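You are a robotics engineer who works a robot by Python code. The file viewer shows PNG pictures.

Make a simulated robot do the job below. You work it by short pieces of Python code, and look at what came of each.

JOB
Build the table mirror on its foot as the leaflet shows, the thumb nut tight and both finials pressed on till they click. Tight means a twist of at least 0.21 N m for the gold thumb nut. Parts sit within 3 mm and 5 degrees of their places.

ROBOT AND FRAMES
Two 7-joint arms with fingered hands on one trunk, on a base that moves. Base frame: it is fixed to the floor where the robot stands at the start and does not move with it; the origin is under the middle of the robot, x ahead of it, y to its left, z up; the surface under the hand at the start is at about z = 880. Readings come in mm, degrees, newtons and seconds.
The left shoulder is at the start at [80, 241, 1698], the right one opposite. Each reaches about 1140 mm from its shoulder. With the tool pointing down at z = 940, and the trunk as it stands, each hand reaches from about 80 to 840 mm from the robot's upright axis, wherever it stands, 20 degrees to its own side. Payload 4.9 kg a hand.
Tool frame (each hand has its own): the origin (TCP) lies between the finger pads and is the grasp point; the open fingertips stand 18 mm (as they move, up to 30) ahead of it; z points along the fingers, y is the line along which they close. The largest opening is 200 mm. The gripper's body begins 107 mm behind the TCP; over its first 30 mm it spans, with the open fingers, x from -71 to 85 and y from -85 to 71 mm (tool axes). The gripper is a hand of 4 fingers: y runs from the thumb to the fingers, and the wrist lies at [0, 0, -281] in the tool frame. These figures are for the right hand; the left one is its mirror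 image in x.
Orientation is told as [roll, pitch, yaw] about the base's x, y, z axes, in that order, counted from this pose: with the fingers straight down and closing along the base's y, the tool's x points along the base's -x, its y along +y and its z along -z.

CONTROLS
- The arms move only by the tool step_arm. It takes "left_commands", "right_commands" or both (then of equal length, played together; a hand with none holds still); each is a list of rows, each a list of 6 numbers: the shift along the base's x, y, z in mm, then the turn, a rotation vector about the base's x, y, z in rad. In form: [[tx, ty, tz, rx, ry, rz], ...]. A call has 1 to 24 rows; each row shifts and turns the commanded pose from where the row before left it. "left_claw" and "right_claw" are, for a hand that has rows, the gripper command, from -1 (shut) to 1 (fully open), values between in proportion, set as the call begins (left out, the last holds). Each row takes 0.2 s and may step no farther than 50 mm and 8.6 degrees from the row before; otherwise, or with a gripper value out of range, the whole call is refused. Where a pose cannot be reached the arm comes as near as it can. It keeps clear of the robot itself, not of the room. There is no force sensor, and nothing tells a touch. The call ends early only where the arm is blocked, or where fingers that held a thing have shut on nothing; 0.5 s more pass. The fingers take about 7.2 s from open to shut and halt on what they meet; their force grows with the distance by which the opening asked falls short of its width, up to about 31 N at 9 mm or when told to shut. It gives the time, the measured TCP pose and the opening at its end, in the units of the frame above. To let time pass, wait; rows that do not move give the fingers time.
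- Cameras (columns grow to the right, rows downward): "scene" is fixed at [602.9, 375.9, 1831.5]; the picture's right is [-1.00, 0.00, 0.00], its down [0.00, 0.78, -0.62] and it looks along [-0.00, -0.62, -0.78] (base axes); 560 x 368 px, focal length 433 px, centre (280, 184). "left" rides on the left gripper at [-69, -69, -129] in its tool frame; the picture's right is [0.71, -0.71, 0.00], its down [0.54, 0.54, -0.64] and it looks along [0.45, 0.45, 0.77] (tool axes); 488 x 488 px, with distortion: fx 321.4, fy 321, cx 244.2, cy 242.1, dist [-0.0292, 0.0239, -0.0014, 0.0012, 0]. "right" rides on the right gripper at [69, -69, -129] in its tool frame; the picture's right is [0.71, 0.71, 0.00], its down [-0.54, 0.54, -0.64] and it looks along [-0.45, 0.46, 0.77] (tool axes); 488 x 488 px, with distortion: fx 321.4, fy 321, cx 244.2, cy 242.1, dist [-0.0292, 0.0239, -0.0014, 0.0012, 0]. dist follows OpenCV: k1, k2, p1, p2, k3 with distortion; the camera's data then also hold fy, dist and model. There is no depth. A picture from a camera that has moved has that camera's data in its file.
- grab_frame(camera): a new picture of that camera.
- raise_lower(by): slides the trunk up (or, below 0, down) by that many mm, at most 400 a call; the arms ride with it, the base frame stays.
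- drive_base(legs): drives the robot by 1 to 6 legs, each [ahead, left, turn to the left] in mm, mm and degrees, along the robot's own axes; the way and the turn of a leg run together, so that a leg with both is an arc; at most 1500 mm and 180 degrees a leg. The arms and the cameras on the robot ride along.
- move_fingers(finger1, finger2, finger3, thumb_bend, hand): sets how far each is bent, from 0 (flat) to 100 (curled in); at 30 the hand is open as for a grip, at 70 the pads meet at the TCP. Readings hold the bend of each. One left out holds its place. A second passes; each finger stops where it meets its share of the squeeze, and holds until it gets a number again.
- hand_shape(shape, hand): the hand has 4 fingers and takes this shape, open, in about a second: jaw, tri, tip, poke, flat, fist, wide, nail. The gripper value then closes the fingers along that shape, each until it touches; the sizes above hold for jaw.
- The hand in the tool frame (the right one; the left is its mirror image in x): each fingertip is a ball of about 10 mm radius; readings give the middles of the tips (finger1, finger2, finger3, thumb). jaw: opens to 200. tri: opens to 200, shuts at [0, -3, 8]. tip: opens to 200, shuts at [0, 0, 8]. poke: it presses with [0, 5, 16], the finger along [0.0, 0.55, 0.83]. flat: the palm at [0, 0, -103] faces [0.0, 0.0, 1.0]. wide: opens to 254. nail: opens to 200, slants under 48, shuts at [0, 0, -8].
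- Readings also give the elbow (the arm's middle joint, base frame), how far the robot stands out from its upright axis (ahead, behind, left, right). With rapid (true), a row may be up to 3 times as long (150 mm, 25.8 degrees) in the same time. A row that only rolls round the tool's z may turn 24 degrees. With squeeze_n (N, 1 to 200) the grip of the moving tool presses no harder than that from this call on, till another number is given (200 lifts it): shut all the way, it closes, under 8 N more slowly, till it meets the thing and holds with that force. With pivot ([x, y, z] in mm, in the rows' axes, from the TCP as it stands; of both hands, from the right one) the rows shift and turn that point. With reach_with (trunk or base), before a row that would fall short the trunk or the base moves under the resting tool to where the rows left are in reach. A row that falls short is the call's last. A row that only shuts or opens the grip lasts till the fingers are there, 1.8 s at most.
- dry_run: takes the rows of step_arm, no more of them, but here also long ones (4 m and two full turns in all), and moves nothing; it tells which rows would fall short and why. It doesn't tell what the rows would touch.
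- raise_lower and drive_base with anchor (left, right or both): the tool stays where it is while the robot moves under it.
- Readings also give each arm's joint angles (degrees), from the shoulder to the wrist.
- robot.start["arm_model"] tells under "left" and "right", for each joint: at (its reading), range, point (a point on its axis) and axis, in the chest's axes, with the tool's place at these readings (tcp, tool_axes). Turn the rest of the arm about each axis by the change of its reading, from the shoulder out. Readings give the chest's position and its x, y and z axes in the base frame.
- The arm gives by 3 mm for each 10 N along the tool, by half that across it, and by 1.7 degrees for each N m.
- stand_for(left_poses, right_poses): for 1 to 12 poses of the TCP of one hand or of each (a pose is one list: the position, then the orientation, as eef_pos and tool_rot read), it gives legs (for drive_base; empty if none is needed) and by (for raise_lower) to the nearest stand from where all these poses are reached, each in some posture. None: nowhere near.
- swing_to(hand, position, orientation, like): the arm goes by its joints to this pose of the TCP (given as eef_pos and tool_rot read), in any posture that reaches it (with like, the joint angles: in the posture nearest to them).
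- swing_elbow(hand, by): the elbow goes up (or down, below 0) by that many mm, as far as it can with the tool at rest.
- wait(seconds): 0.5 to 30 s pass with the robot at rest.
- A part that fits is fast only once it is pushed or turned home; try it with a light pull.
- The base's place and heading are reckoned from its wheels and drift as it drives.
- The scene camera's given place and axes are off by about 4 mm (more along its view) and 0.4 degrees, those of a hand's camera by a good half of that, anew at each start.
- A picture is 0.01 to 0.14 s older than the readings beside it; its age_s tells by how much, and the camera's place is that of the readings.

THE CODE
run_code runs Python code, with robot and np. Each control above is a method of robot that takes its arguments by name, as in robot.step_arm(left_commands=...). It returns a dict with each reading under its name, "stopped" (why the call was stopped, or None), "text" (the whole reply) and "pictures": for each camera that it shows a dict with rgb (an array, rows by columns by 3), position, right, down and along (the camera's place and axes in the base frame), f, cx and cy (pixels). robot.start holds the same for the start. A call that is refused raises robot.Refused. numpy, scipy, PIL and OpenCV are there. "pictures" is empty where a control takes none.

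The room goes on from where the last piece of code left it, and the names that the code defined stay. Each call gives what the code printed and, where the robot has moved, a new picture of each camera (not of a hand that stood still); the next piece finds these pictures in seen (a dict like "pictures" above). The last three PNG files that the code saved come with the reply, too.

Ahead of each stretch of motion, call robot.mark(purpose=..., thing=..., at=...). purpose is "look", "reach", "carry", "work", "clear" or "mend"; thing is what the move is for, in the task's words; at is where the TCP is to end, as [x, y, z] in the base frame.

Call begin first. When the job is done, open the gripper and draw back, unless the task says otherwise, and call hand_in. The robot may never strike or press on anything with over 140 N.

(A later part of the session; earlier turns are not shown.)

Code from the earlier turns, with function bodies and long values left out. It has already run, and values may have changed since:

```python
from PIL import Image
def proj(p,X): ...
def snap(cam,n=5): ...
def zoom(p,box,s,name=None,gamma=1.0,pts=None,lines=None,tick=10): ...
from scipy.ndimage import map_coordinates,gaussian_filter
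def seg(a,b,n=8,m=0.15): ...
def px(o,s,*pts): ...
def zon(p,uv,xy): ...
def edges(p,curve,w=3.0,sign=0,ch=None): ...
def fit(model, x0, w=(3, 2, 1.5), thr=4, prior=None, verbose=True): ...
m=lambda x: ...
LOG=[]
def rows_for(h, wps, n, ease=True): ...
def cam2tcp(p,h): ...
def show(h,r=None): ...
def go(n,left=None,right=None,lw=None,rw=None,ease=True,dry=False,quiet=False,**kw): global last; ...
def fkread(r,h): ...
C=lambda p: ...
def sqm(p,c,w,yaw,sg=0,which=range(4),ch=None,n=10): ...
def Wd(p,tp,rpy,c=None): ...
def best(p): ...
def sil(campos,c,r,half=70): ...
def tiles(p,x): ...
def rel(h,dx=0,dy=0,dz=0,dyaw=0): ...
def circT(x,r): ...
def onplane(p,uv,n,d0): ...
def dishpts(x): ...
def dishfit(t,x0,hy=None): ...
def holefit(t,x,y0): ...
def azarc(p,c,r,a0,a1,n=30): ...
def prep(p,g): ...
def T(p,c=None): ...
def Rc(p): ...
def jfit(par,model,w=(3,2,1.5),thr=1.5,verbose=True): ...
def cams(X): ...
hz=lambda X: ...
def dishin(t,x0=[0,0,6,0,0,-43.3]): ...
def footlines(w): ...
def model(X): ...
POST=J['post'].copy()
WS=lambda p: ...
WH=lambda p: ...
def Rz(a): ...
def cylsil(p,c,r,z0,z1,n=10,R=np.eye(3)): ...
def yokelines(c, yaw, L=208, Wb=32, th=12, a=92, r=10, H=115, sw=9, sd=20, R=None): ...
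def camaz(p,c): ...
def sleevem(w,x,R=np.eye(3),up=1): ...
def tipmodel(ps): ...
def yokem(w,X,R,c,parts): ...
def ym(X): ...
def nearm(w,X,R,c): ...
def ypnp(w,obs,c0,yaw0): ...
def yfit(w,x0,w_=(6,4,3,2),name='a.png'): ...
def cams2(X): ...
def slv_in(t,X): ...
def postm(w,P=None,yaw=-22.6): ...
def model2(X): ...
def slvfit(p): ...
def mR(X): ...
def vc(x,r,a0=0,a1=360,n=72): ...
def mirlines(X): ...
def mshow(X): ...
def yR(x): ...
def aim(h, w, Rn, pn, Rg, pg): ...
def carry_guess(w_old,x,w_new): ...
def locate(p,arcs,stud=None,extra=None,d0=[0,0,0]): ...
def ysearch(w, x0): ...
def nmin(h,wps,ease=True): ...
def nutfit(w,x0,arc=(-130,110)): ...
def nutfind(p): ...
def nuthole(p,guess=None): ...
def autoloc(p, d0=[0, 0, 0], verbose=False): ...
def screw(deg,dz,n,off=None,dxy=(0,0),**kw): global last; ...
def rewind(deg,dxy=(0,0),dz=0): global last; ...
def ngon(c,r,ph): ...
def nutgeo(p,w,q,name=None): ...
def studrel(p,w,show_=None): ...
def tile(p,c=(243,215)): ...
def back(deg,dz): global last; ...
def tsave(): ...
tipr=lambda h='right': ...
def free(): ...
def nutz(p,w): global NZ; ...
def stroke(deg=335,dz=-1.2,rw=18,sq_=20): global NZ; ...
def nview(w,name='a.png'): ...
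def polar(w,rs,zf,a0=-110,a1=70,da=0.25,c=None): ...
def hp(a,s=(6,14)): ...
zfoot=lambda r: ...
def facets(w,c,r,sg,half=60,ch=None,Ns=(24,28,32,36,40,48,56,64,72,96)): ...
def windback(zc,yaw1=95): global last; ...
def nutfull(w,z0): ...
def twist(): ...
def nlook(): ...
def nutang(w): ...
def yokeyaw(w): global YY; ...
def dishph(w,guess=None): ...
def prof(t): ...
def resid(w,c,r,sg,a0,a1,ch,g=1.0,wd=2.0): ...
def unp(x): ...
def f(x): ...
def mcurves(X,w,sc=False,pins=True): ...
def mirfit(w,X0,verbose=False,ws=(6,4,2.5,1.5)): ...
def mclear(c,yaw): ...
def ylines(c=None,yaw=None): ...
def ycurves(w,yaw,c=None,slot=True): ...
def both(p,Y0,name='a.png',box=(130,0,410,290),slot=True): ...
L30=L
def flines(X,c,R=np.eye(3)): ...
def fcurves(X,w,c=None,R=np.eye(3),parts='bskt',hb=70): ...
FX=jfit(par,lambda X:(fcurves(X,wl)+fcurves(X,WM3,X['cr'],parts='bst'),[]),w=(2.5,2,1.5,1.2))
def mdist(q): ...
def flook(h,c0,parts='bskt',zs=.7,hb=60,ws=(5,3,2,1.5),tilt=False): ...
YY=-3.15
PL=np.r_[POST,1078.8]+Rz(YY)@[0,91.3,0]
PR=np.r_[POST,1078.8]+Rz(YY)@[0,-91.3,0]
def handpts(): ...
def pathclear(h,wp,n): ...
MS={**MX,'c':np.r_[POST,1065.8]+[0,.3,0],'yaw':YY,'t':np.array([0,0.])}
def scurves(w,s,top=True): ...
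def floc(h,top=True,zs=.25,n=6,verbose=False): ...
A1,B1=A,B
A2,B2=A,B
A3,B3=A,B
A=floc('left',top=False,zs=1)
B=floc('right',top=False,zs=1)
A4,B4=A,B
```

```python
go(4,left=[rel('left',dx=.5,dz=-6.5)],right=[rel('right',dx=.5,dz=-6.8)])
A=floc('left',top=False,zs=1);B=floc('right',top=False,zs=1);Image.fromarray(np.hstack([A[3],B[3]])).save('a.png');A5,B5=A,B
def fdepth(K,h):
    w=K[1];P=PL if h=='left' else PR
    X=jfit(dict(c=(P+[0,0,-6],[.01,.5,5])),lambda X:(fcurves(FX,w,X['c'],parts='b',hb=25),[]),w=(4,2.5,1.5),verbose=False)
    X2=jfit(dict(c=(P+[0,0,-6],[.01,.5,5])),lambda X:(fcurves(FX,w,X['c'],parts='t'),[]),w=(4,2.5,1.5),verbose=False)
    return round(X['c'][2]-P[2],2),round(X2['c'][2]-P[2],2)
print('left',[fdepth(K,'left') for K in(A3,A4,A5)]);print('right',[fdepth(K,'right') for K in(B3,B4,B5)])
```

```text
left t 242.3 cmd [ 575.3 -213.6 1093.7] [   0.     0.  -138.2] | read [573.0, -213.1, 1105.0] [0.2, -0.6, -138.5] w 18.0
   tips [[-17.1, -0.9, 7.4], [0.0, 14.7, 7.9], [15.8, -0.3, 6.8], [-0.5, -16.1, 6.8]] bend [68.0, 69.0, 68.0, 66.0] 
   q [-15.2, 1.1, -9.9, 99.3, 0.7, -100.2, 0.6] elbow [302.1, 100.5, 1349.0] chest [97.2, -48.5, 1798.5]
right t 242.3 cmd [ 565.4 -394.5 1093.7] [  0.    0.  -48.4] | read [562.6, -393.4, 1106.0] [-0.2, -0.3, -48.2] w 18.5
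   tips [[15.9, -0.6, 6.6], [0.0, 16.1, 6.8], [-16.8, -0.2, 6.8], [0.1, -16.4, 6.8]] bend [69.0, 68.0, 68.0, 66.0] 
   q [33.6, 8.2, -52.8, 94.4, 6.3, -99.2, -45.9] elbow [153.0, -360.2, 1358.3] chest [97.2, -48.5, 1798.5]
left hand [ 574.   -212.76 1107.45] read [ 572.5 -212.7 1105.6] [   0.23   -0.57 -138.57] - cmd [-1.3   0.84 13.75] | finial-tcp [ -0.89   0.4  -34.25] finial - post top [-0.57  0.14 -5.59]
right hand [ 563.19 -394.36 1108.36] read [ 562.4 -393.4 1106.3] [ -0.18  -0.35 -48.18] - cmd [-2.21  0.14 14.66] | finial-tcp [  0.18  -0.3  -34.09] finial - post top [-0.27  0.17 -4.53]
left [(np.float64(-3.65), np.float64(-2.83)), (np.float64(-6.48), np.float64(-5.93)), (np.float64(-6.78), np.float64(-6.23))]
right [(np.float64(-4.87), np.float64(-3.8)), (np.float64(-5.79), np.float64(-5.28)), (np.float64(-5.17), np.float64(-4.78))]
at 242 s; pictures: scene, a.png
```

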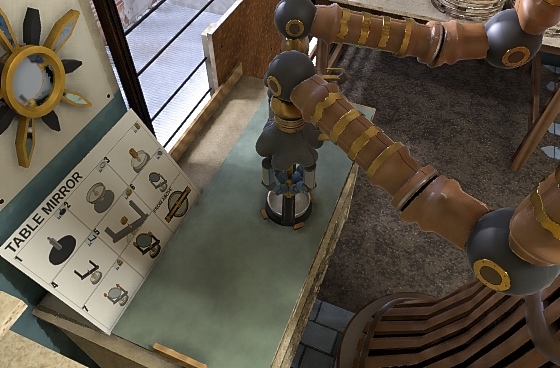

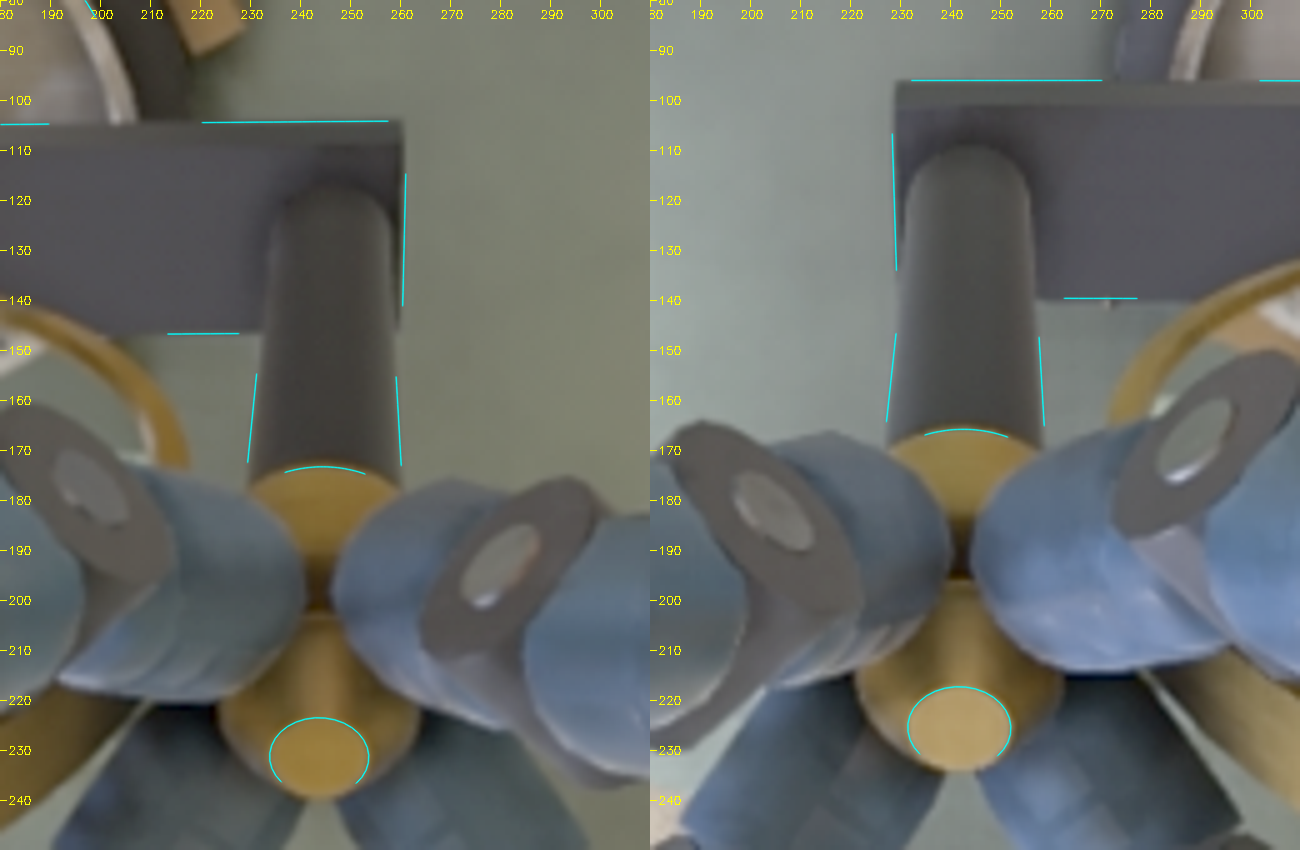

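```python
go(5,left=[[574.8,-213.6,1110.2,-138.2]],right=[[564.9,-394.5,1110.7,-48.4]])
A=floc('left',top=False,zs=1);B=floc('right',top=False,zs=1);Image.fromarray(np.hstack([A[3],B[3]])).save('a.png');A6,B6=A,B
print('left',[fdepth(K,'left') for K in(A3,A4,A5,A6)]);print('right',[fdepth(K,'right') for K in(B3,B4,B5,B6)])
```

```text
left t 244.5 cmd [ 574.8 -213.6 1110.2] [   0.     0.  -138.2] | read [572.7, -213.4, 1108.8] [0.0, -0.5, -138.6] w 16.6
   tips [[-16.6, 0.5, 6.7], [0.2, 16.2, 7.4], [15.8, -0.3, 6.8], [-0.5, -16.1, 6.8]] bend [68.0, 68.0, 68.0, 67.0] 
   q [-15.3, 0.7, -10.0, 100.7, 0.6, -101.2, 0.9] elbow [299.6, 102.1, 1348.1] chest [104.7, -51.9, 1798.1]
right t 244.5 cmd [ 564.9 -394.5 1110.7] [  0.    0.  -48.4] | read [561.9, -393.7, 1110.9] [-0.2, 0.2, -48.2] w 18.3
   tips [[16.1, -0.5, 7.0], [0.0, 16.1, 6.8], [-16.8, -0.2, 6.8], [0.0, -16.5, 6.7]] bend [68.0, 68.0, 68.0, 66.0] 
   q [33.7, 7.7, -52.6, 95.9, 6.0, -100.7, -46.1] elbow [150.3, -354.5, 1358.0] chest [104.7, -51.9, 1798.1]
left hand [ 573.04 -213.16 1111.95] read [ 572.3 -213.1 1109.4] [  -0.01   -0.43 -138.65] - cmd [-1.76  0.44  1.75] | finial-tcp [ -0.88   0.25 -34.94] finial - post top [-1.52 -0.41 -1.78]
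right hand [ 562.84 -394.75 1113.36] read [ 562.5 -393.3 1111.2] [ -0.23   0.11 -48.19] - cmd [-2.06 -0.25  2.66] | finial-tcp [ -0.46  -0.28 -34.39] finial - post top [-1.27 -0.21  0.18]
left [(np.float64(-3.65), np.float64(-2.83)), (np.float64(-6.48), np.float64(-5.93)), (np.float64(-6.78), np.float64(-6.23)), (np.float64(-4.78), np.float64(-3.72))]
right [(np.float64(-4.87), np.float64(-3.8)), (np.float64(-5.79), np.float64(-5.28)), (np.float64(-5.17), np.float64(-4.78)), (np.float64(-2.59), np.float64(-1.46))]
at 245 s; pictures: scene, right, left, a.png
```

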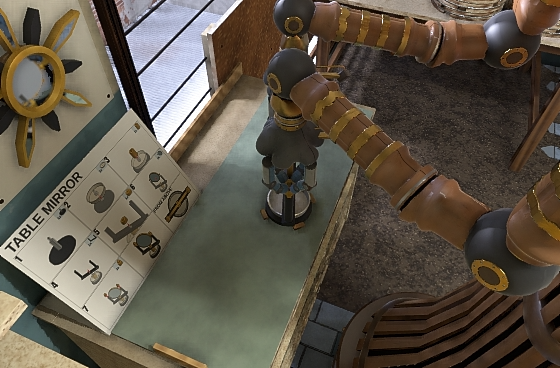

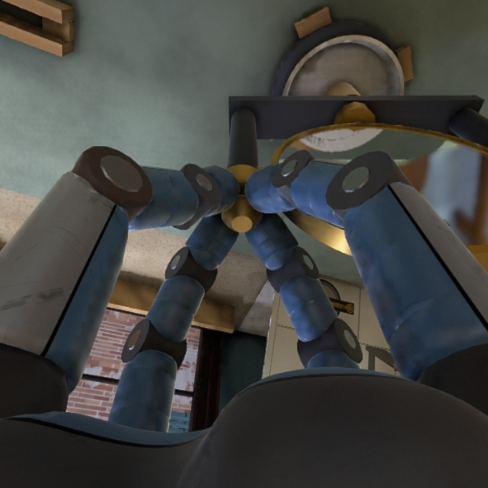

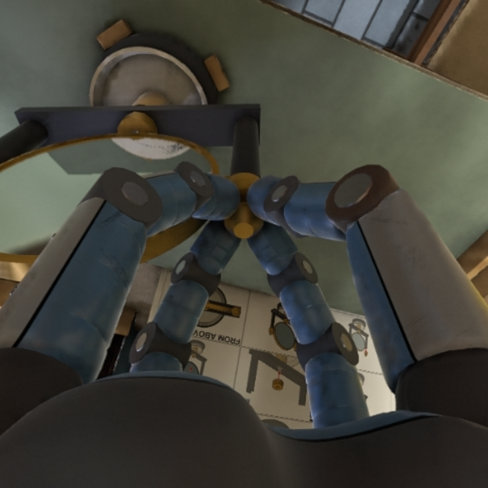

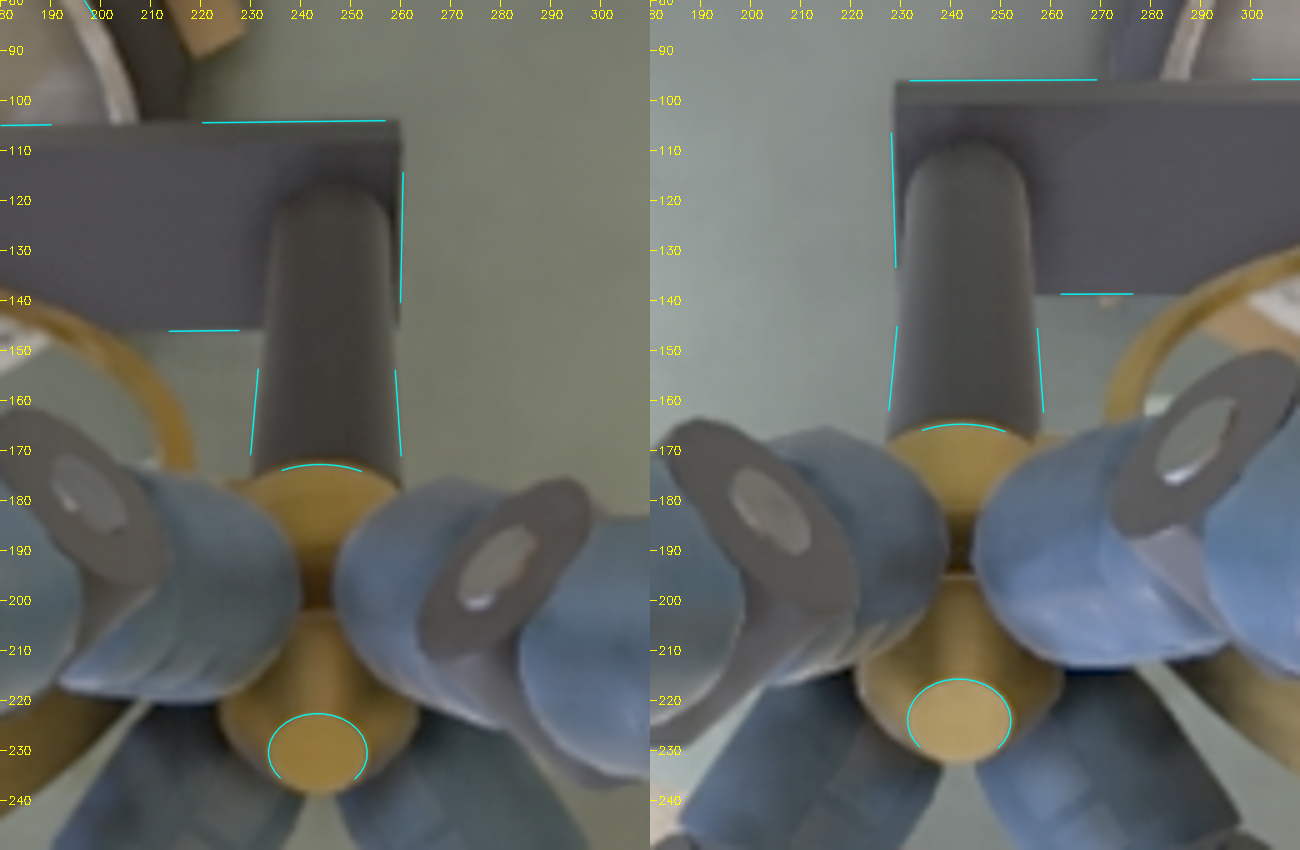

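```python
Image.fromarray(np.vstack([np.hstack([zoom(K[1],(200,150,250,195),7,None,0.55) for K in(A3,A4,A5,A6)]),np.hstack([zoom(K[1],(236,142,286,187),7,None,0.55) for K in(B3,B4,B5,B6)])])).save('a.png')
def vedge(w,x0,x1,y0,y1,ch):
    a=(w['rgb'].astype(float)@np.array(ch,float))[:,x0:x1].mean(1);yy=np.arange(y0,y1,.02);g=abs(np.gradient(map_coordinates(gaussian_filter(a,.6),[yy-.5],order=3)));g=np.clip(g-.6*g.max(),0,None);return round(float((g*yy).sum()/g.sum()),2)
print('left: finial rim, knob far edge, bar near, bar far, dish rim, foot edge, cleat')
for K in(A2,A3,A4,A5,A6):
    w=K[1];print(vedge(w,241,247,168,178,[1,0,-1]),vedge(w,241,246,234,244,[1,0,-1]),vedge(w,222,255,98,106,[0,1,0]),vedge(w,212,228,141,151,[0,1,0]),vedge(w,135,147,41,49,[0,1,0]),vedge(w,140,150,28,39,[0,1,0]),best(K[0]))
print('right')
for K in(B2,B3,B4,B5,B6):
    w=K[1];print(vedge(w,239,246,160,170,[1,0,-1]),vedge(w,240,244,228,238,[1,0,-1]),vedge(w,232,268,90,99,[0,1,0]),vedge(w,260,268,133,144,[0,1,0]),vedge(w,345,357,32,40,[0,1,0]),vedge(w,335,345,18,29,[0,1,0]),best(K[0]))
d=lambda P,Q:np.clip(128+3*(P[1]['rgb'].astype(float)/P[1]['rgb'].mean()-Q[1]['rgb'].astype(float)/Q[1]['rgb'].mean())*80,0,255).astype(np.uint8)
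Image.fromarray(np.hstack([d(A6,A4)[:300],d(B6,B4)[:300]])).resize((1952,600),Image.BICUBIC).save('b.png')
```

```text
left: finial rim, knob far edge, bar near, bar far, dish rim, foot edge, cleat
172.55 238.18 101.96 143.35 45.5 30.41 (array([ 572.19, -211.66, 1117.38]), array([  -0.1 ,   -0.51, -138.57]))
172.53 238.2 103.62 145.72 45.9 29.27 (array([ 572.82, -211.94, 1109.98]), array([  -0.06,   -0.47, -138.58]))
172.91 238.97 104.43 147.01 46.34 29.02 (array([ 572.21, -212.03, 1107.25]), array([   0.14,   -0.47, -138.62]))
173.0 239.37 104.15 146.91 45.65 29.03 (array([ 572.53, -212.68, 1105.59]), array([   0.23,   -0.57, -138.57]))
172.65 238.38 104.05 146.17 46.83 29.57 (array([ 572.27, -213.1 , 1109.37]), array([  -0.01,   -0.43, -138.65]))
right
164.38 232.09 94.04 136.86 34.02 20.57 (array([ 562.13, -394.89, 1117.15]), array([ -0.36,   0.13, -48.25]))
164.37 232.09 96.87 140.16 35.52 18.54 (array([ 562.58, -392.44, 1109.55]), array([ -0.31,   0.1 , -48.2 ]))
165.21 233.05 96.64 140.61 35.06 18.95 (array([ 562.3 , -393.82, 1107.19]), array([ -0.15,  -0.13, -48.25]))
165.62 234.02 96.07 140.4 34.31 19.61 (array([ 562.44, -393.45, 1106.3 ]), array([ -0.18,  -0.35, -48.18]))
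164.52 232.32 96.03 139.13 35.07 18.75 (array([ 562.53, -393.27, 1111.23]), array([ -0.23,   0.11, -48.19]))
at 245 s; pictures: a.png, b.png
```

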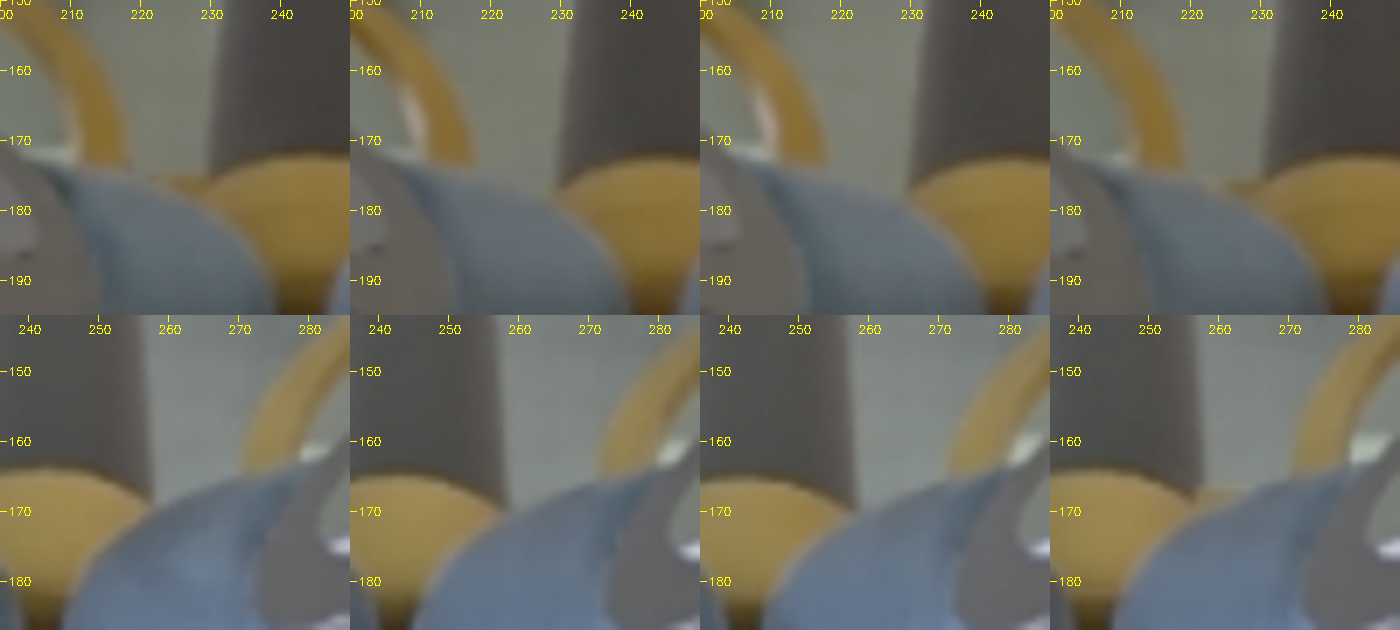

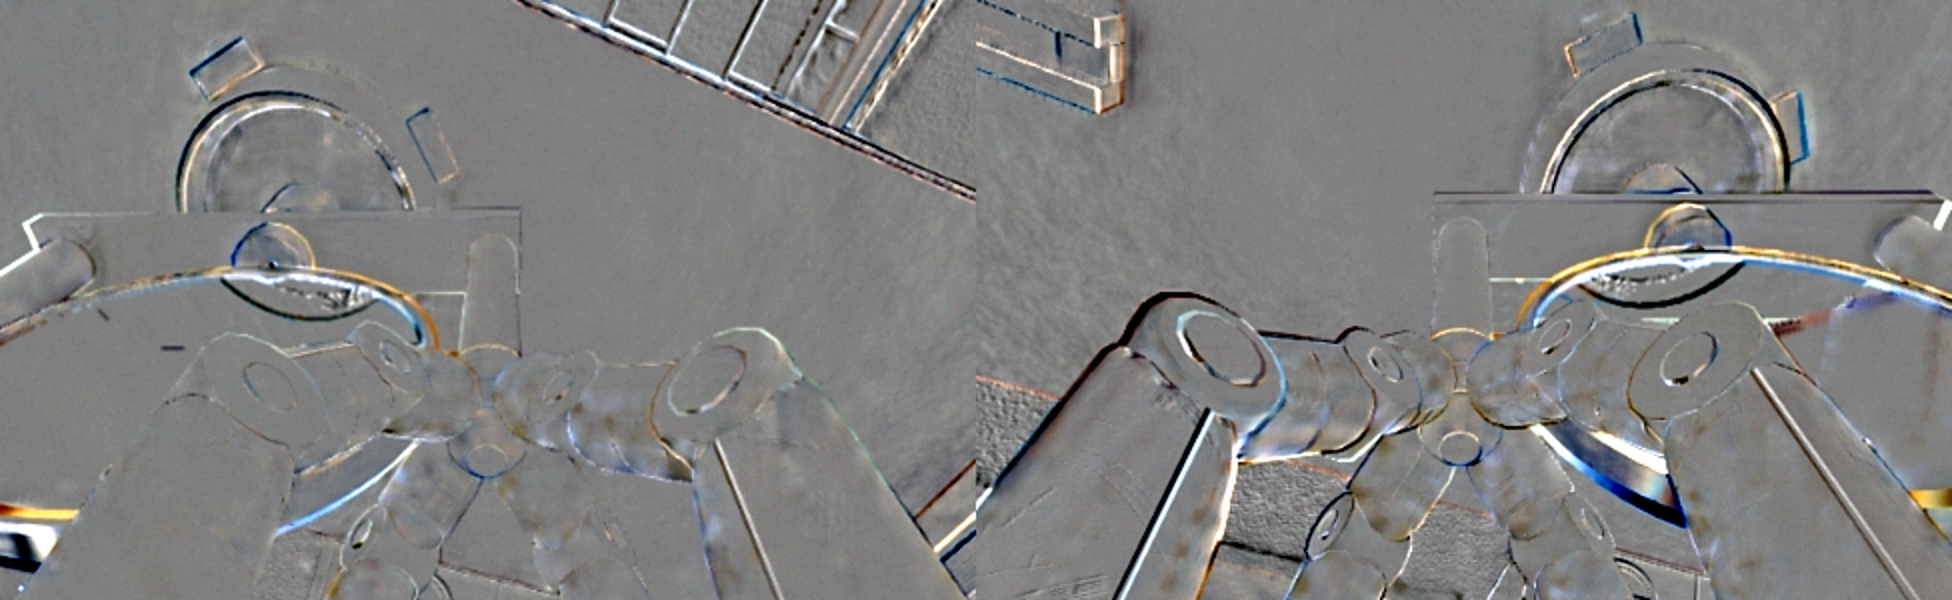

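```python
go(3,left=[rel('left',dz=3.5)],right=[rel('right',dz=2.5)])
A=floc('left',top=False,zs=1);B=floc('right',top=False,zs=1);A7,B7=A,B
Image.fromarray(np.vstack([np.hstack([zoom(K[1],(200,150,250,195),7,None,0.55) for K in(A2,A3,A6,A7)]),np.hstack([zoom(K[1],(236,142,286,187),7,None,0.55) for K in(B2,B3,B6,B7)])])).save('a.png')
def meas(K):
    w=K[1]
    if K[0]['cam']=='left': o=[vedge(w,241,247,168,178,[1,0,-1]),vedge(w,241,246,234,244,[1,0,-1]),vedge(w,222,255,98,106,[0,1,0]),vedge(w,225,229,165,179,[1,0,-1])]
    else: o=[vedge(w,239,246,160,170,[1,0,-1]),vedge(w,240,244,228,238,[1,0,-1]),vedge(w,232,268,90,99,[0,1,0]),vedge(w,258,261,158,169,[1,0,-1])]
    print(K[0]['cam'],'rim, knob, bar, pin',o,best(K[0]))
for K in(A2,A3,A6,A7,B2,B3,B6,B7): meas(K)
Image.fromarray(np.hstack([d(A7,A6)[:300],d(B7,B6)[:300]])).resize((1952,600),Image.BICUBIC).save('b.png')
```

```text
left t 246.4 cmd [ 574.8 -213.6 1113.7] [   0.     0.  -138.2] | read [573.3, -213.2, 1111.8] [0.0, -0.5, -138.6] w 16.1
   tips [[-16.6, 0.5, 6.7], [0.4, 16.2, 8.8], [16.0, 0.1, 7.3], [0.1, -17.3, 7.4]] bend [68.0, 68.0, 68.0, 67.0] 
   q [-15.3, 0.7, -10.0, 101.1, 0.6, -101.7, 0.8] elbow [299.6, 102.1, 1348.1] chest [104.7, -52.1, 1798.1]
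right t 246.4 cmd [ 564.9 -394.5 1113.2] [  0.    0.  -48.4] | read [561.6, -394.3, 1114.8] [-0.2, 0.1, -48.3] w 18.3
   tips [[16.1, -0.5, 7.0], [0.0, 16.1, 6.8], [-16.8, -0.2, 6.8], [0.0, -16.5, 6.7]] bend [68.0, 68.0, 68.0, 66.0] 
   q [33.7, 7.6, -52.5, 96.4, 5.9, -101.1, -46.2] elbow [146.0, -355.3, 1358.6] chest [104.7, -52.1, 1798.1]
left hand [ 573.21 -212.97 1114.97] read [ 572.3 -212.4 1113.2] [  -0.     -0.47 -138.57] - cmd [-1.59  0.63  1.27] | finial-tcp [ -0.97   0.28 -35.01] finial - post top [-1.44 -0.19  1.16]
right hand [ 561.82 -394.88 1116.47] read [ 561.9 -394.1 1114.4] [ -0.21   0.   -48.27] - cmd [-3.08 -0.38  3.27] | finial-tcp [ -0.59  -0.26 -34.21] finial - post top [-2.41 -0.32  3.46]
left rim, knob, bar, pin [172.55, 238.18, 101.96, 176.12] (array([ 572.19, -211.66, 1117.38]), array([  -0.1 ,   -0.51, -138.57]))
left rim, knob, bar, pin [172.53, 238.2, 103.62, 177.11] (array([ 572.82, -211.94, 1109.98]), array([  -0.06,   -0.47, -138.58]))
left rim, knob, bar, pin [172.65, 238.38, 104.05, 177.84] (array([ 572.27, -213.1 , 1109.37]), array([  -0.01,   -0.43, -138.65]))
left rim, knob, bar, pin [172.35, 238.05, 102.75, 176.22] (array([ 572.33, -212.44, 1113.19]), array([  -0.  ,   -0.47, -138.57]))
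right rim, knob, bar, pin [164.38, 232.09, 94.04, 166.13] (array([ 562.13, -394.89, 1117.15]), array([ -0.36,   0.13, -48.25]))
right rim, knob, bar, pin [164.37, 232.09, 96.87, 168.87] (array([ 562.58, -392.44, 1109.55]), array([ -0.31,   0.1 , -48.2 ]))
right rim, knob, bar, pin [164.52, 232.32, 96.03, 166.88] (array([ 562.53, -393.27, 1111.23]), array([ -0.23,   0.11, -48.19]))
right rim, knob, bar, pin [164.43, 232.34, 96.03, 166.72] (array([ 561.94, -394.12, 1114.37]), array([ -0.21,   0.  , -48.27]))
at 246 s; pictures: scene, right, left, a.png, b.png
```

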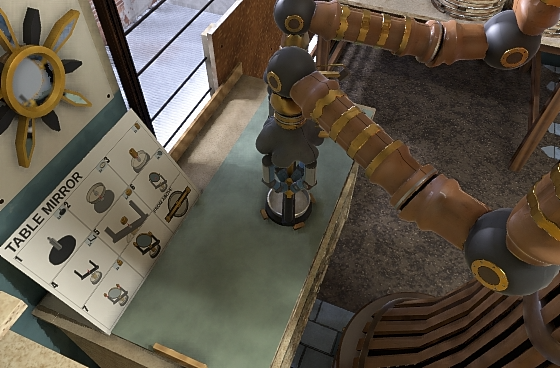

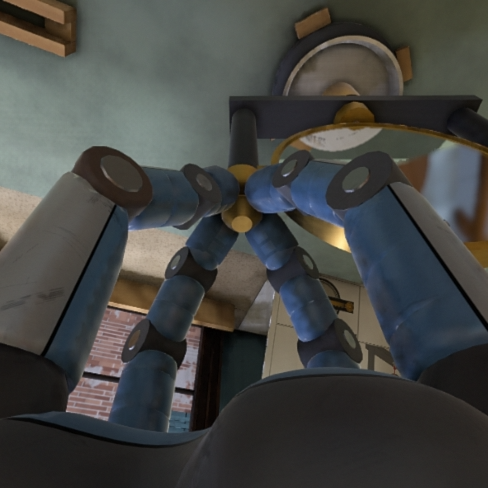

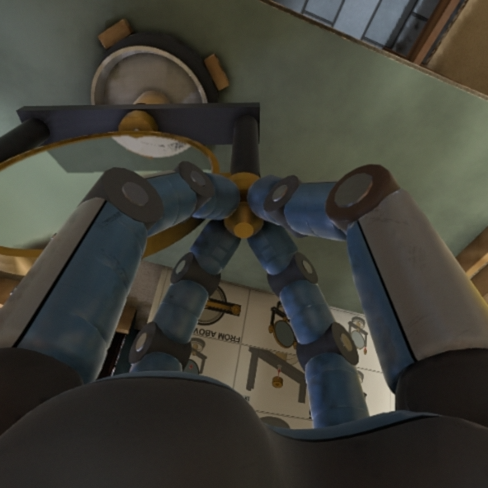

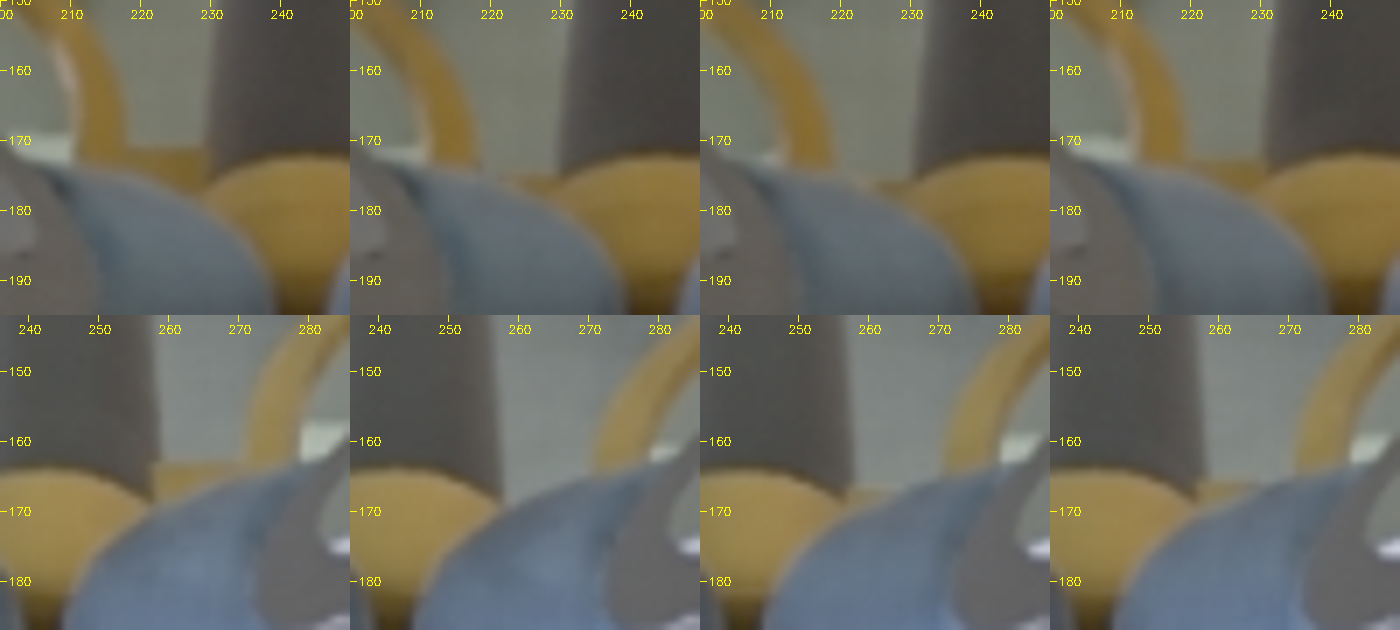

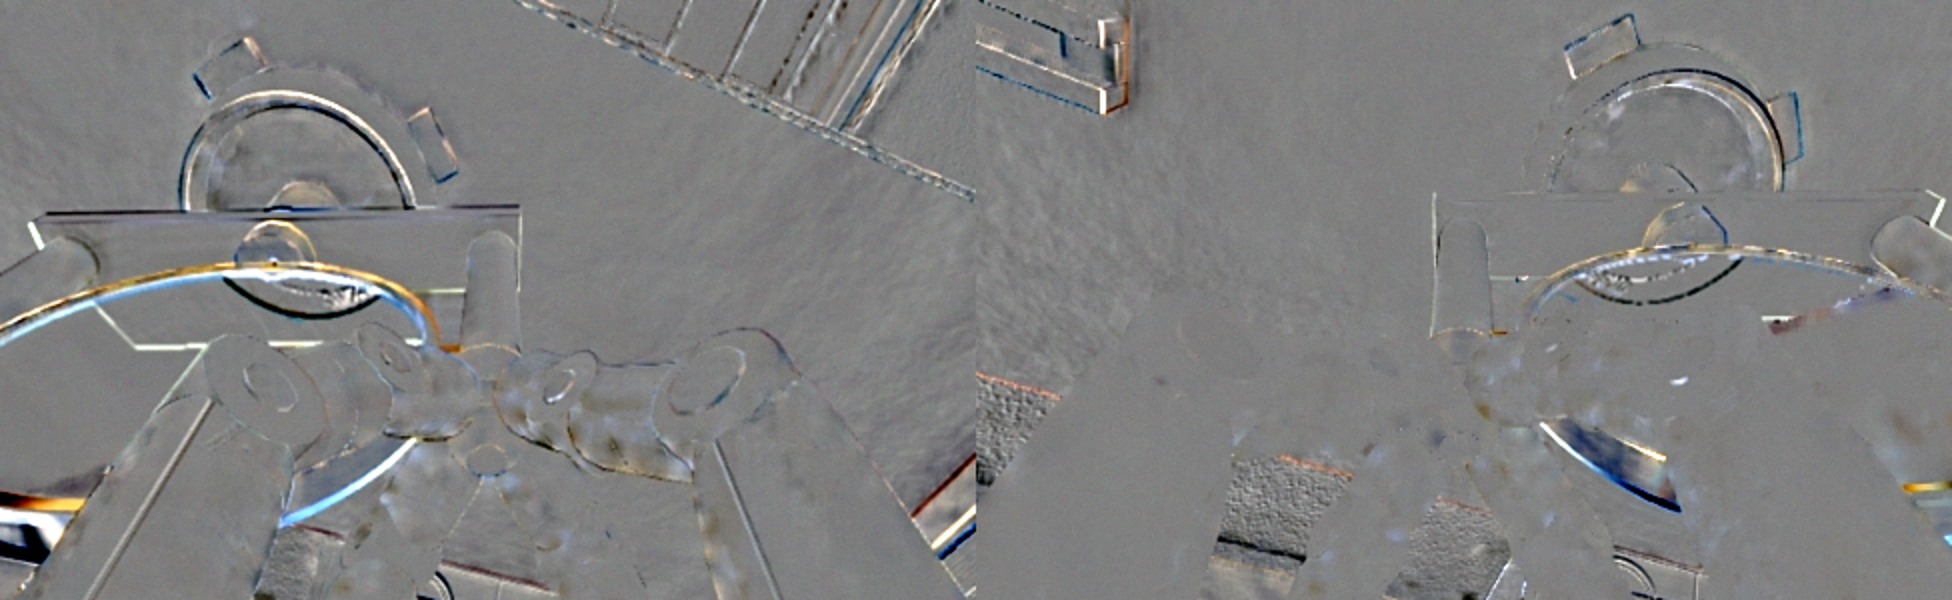

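```python
robot.mark(purpose='mend',thing='finials',at=[563.6,-394.8,1129])
go(4,left=[[574.8,-213.6,1129,-138.2]],right=[[564.9,-394.5,1129,-48.4]])
A=floc('left');B=floc('right');Image.fromarray(np.hstack([A[3],B[3]])).save('a.png');A8,B8=A,B
for h,e,r in LOG[-14:]:
    if h=='left': print(r['t'],e[2],r['chest axes'][2],r['chest position'],list(r['pictures']))
ps=snap('scene',12);ws=WS(ps)
ims=[zoom(ws,(270,160,310,205),10,None,0.6)]
for h,e,r in LOG[-12:-2]:
    if h=='left' and 'scene' in r['pictures']: ims.append(zoom(r['pictures']['scene'],(270,160,310,205),10,None,0.6))
Image.fromarray(np.hstack(ims)).save('b.png')
Image.fromarray(np.hstack([zoom(A[1],(260,280,380,400),6,None,0.7),zoom(WH(L30),(200,300,290,390),8,None,0.7)])[::-1,::-1]).save('c.png')
```

```text
left t 247.5 cmd [ 574.8 -213.6 1129. ] [   0.     0.  -138.2] | read [571.6, -213.8, 1128.4] [0.0, -0.5, -138.6] w 16.2
   tips [[-16.6, 0.5, 6.7], [-0.4, 15.8, 6.3], [16.0, 0.1, 7.3], [0.1, -17.3, 7.4]] bend [68.0, 68.0, 68.0, 67.0] 
   q [-15.3, 0.9, -10.0, 103.0, 0.6, -103.7, 0.9] elbow [302.6, 101.5, 1352.3] chest [104.6, -52.0, 1798.1]
right t 247.5 cmd [ 564.9 -394.5 1129. ] [  0.    0.  -48.4] | read [561.4, -392.9, 1129.7] [-0.2, 0.1, -48.2] w 18.3
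   tips [[16.1, -0.5, 7.0], [0.0, 16.1, 6.8], [-16.8, -0.2, 6.8], [0.0, -16.5, 6.7]] bend [68.0, 68.0, 68.0, 66.0] 
   q [33.4, 8.0, -52.3, 98.2, 6.3, -103.2, -45.8] elbow [149.1, -358.8, 1357.1] chest [104.6, -52.0, 1798.1]
left hand [ 573.48 -212.98 1130.96] read [ 572.  -213.3 1128.6] [   0.01   -0.55 -138.58] - cmd [-1.32  0.62  1.96] | finial-tcp [  0.57   0.19 -37.17] finial - post top [ 0.37 -0.28 14.99]
right hand [ 562.29 -394.33 1131.97] read [ 561.7 -393.5 1130.8] [ -0.21   0.02 -48.22] - cmd [-2.61  0.17  2.97] | finial-tcp [  1.86  -0.38 -37.43] finial - post top [ 0.51  0.12 15.73]
238.6 1116.9 [0.0026, -0.0015, 1.0] [104.9, -52.0, 1798.2] []
239.7 1109.4 [0.0025, -0.0014, 1.0] [104.9, -51.9, 1798.2] []
241.2 1100.2 [0.0006, -0.0004, 1.0] [101.5, -50.2, 1798.5] []
242.3 1093.7 [-0.0009, 0.0004, 1.0] [97.2, -48.5, 1798.5] []
244.5 1110.2 [0.0025, -0.0014, 1.0] [104.7, -51.9, 1798.1] []
246.4 1113.7 [0.0025, -0.0015, 1.0] [104.7, -52.1, 1798.1] []
247.5 1129.0 [0.0025, -0.0014, 1.0] [104.6, -52.0, 1798.1] []
at 248 s; pictures: scene, right, left, a.png, b.png, c.png
```

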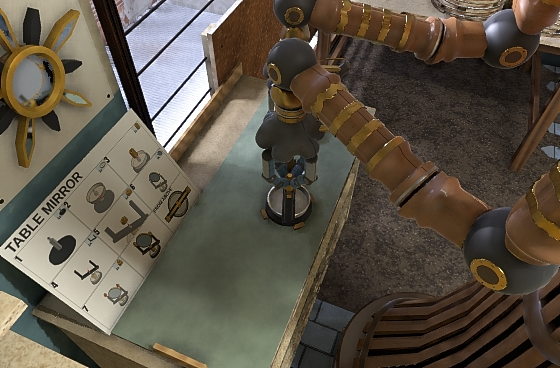

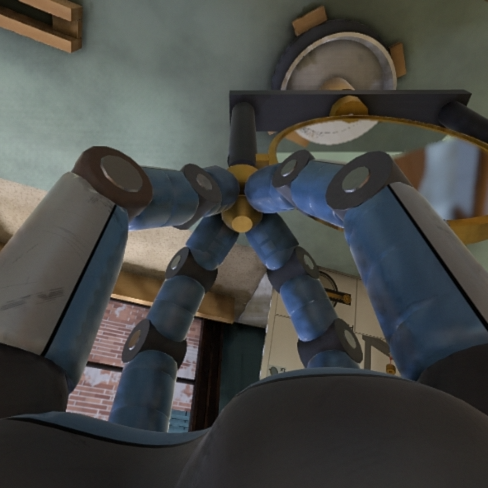

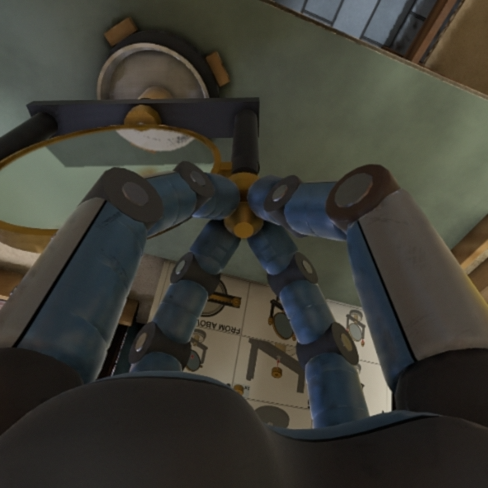

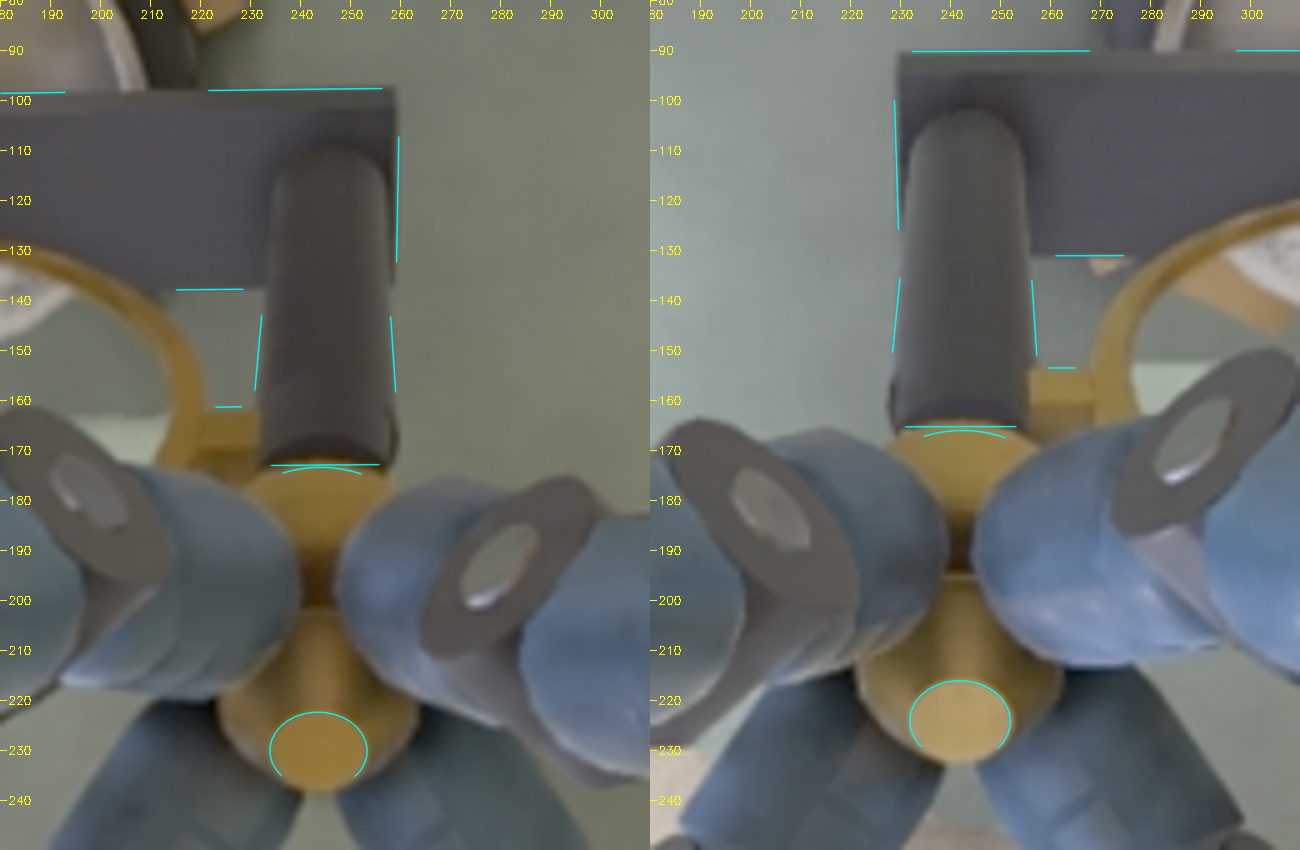

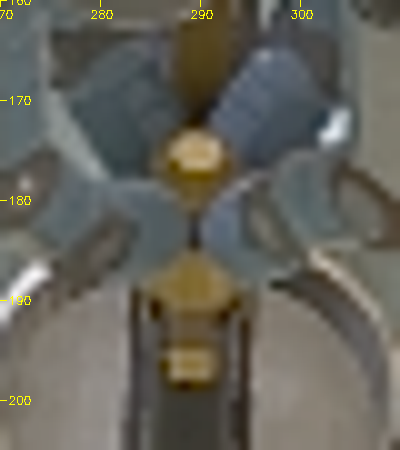

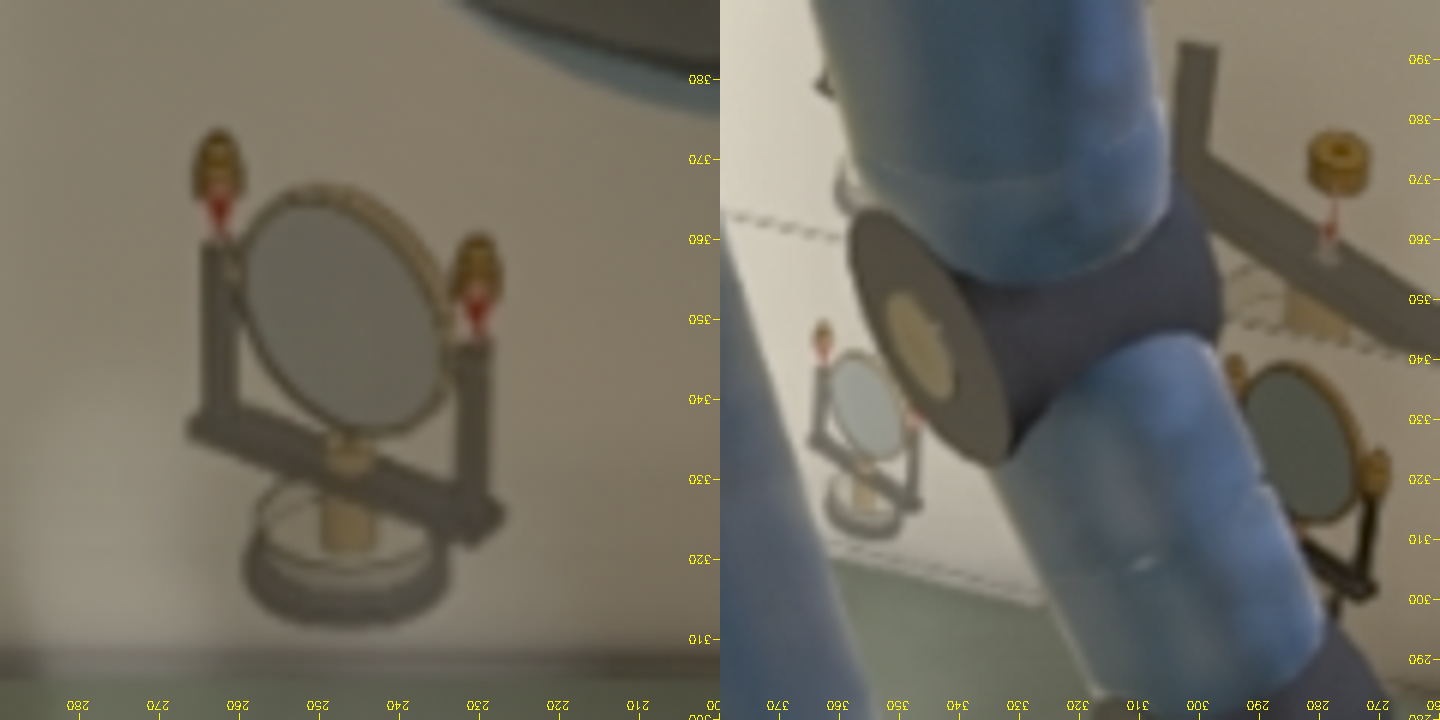

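```python
def mc2(X,w,s):
    R=mR(X);Tm=lambda l:np.asarray(l,float)@R.T+X['c'];ch=[1,0,-1];h=5.95;f=(lambda a:a) if s>0 else (lambda a:180-a)
    M=[(w,Tm(vc(-h,75,f(-70),f(-8),40)),0,ch),(w,Tm(vc(-h,75,f(-150),f(-108),24)),0,ch),(w,Tm(seg([-4.8,s*76,-4.8],[-4.8,s*81,-4.8],6)),0,ch),(w,Tm(vc(h,75,f(140),f(160),12)),0,ch)]
    return M
def mfit2(A,B,name=None):
    X=jfit(dict(c=(MS['c'],2),yaw=(YY,1),t=([0,0],[1,3])),lambda X:(mc2(X,A[1],1)+mc2(X,B[1],-1),[]),w=(4,3,2,1.5),verbose=False)
    print('mirror - nominal',(X['c']-np.r_[POST,1065.8]).round(2),'yaw',round(X['yaw']-YY,2),'t',X['t'].round(2))
    if name: Image.fromarray(np.vstack([zoom(A[1],(0,100,270,250),5,None,0.6,lines=[proj(A[1],k[1]) for k in mc2(X,A[1],1)]),zoom(B[1],(218,100,488,250),5,None,0.6,lines=[proj(B[1],k[1]) for k in mc2(X,B[1],-1)])])).save(name)
    return X
for a_,b_ in((A1,B1),(A2,B2),(A3,B3),(A4,B4),(A5,B5),(A6,B6),(A7,B7)): mfit2(a_,b_)
mfit2(A8,B8,'a.png')
ps=snap('scene',24);S8=ps;ws=WS(ps)
Image.fromarray(np.hstack([zoom(ws,(278,168,302,204),24,None,0.6),zoom(ws,(278,168,302,204),24,None,0.6,lines=[proj(ws,k) for k in ylines()[3:7]+mirlines(MS)[2:7]+flines(FX,PL+A8[2])])])).save('b.png')
Image.fromarray(np.vstack([np.hstack([zoom(K[1],(205,150,270,185),10,None,0.55) for K in(A1,A8)]),np.hstack([zoom(K[1],(220,142,285,177),10,None,0.55) for K in(B1,B8)])])).save('c.png')
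```

```text
mirror - nominal [-0.14  0.55 -1.16] yaw -0.06 t [-0.95 -0.21]
mirror - nominal [-0.08  0.26  0.54] yaw 0.07 t [-0.3  -0.04]
mirror - nominal [-0.57  0.67  0.93] yaw -0.27 t [ 2.32 -0.44]
mirror - nominal [-0.65  0.53  1.07] yaw -0.15 t [-0.2  -0.39]
mirror - nominal [-0.29  0.68  0.35] yaw -0.14 t [-0.06 -0.44]
mirror - nominal [-0.78  0.65  0.64] yaw -0.19 t [-0.29 -0.39]
mirror - nominal [-0.59  0.77  0.17] yaw -0.05 t [-0.3  -0.25]
mirror - nominal [-0.43  0.6   0.73] yaw -0.01 t [-0.25  0.11]
at 248 s; pictures: a.png, b.png, c.png
```

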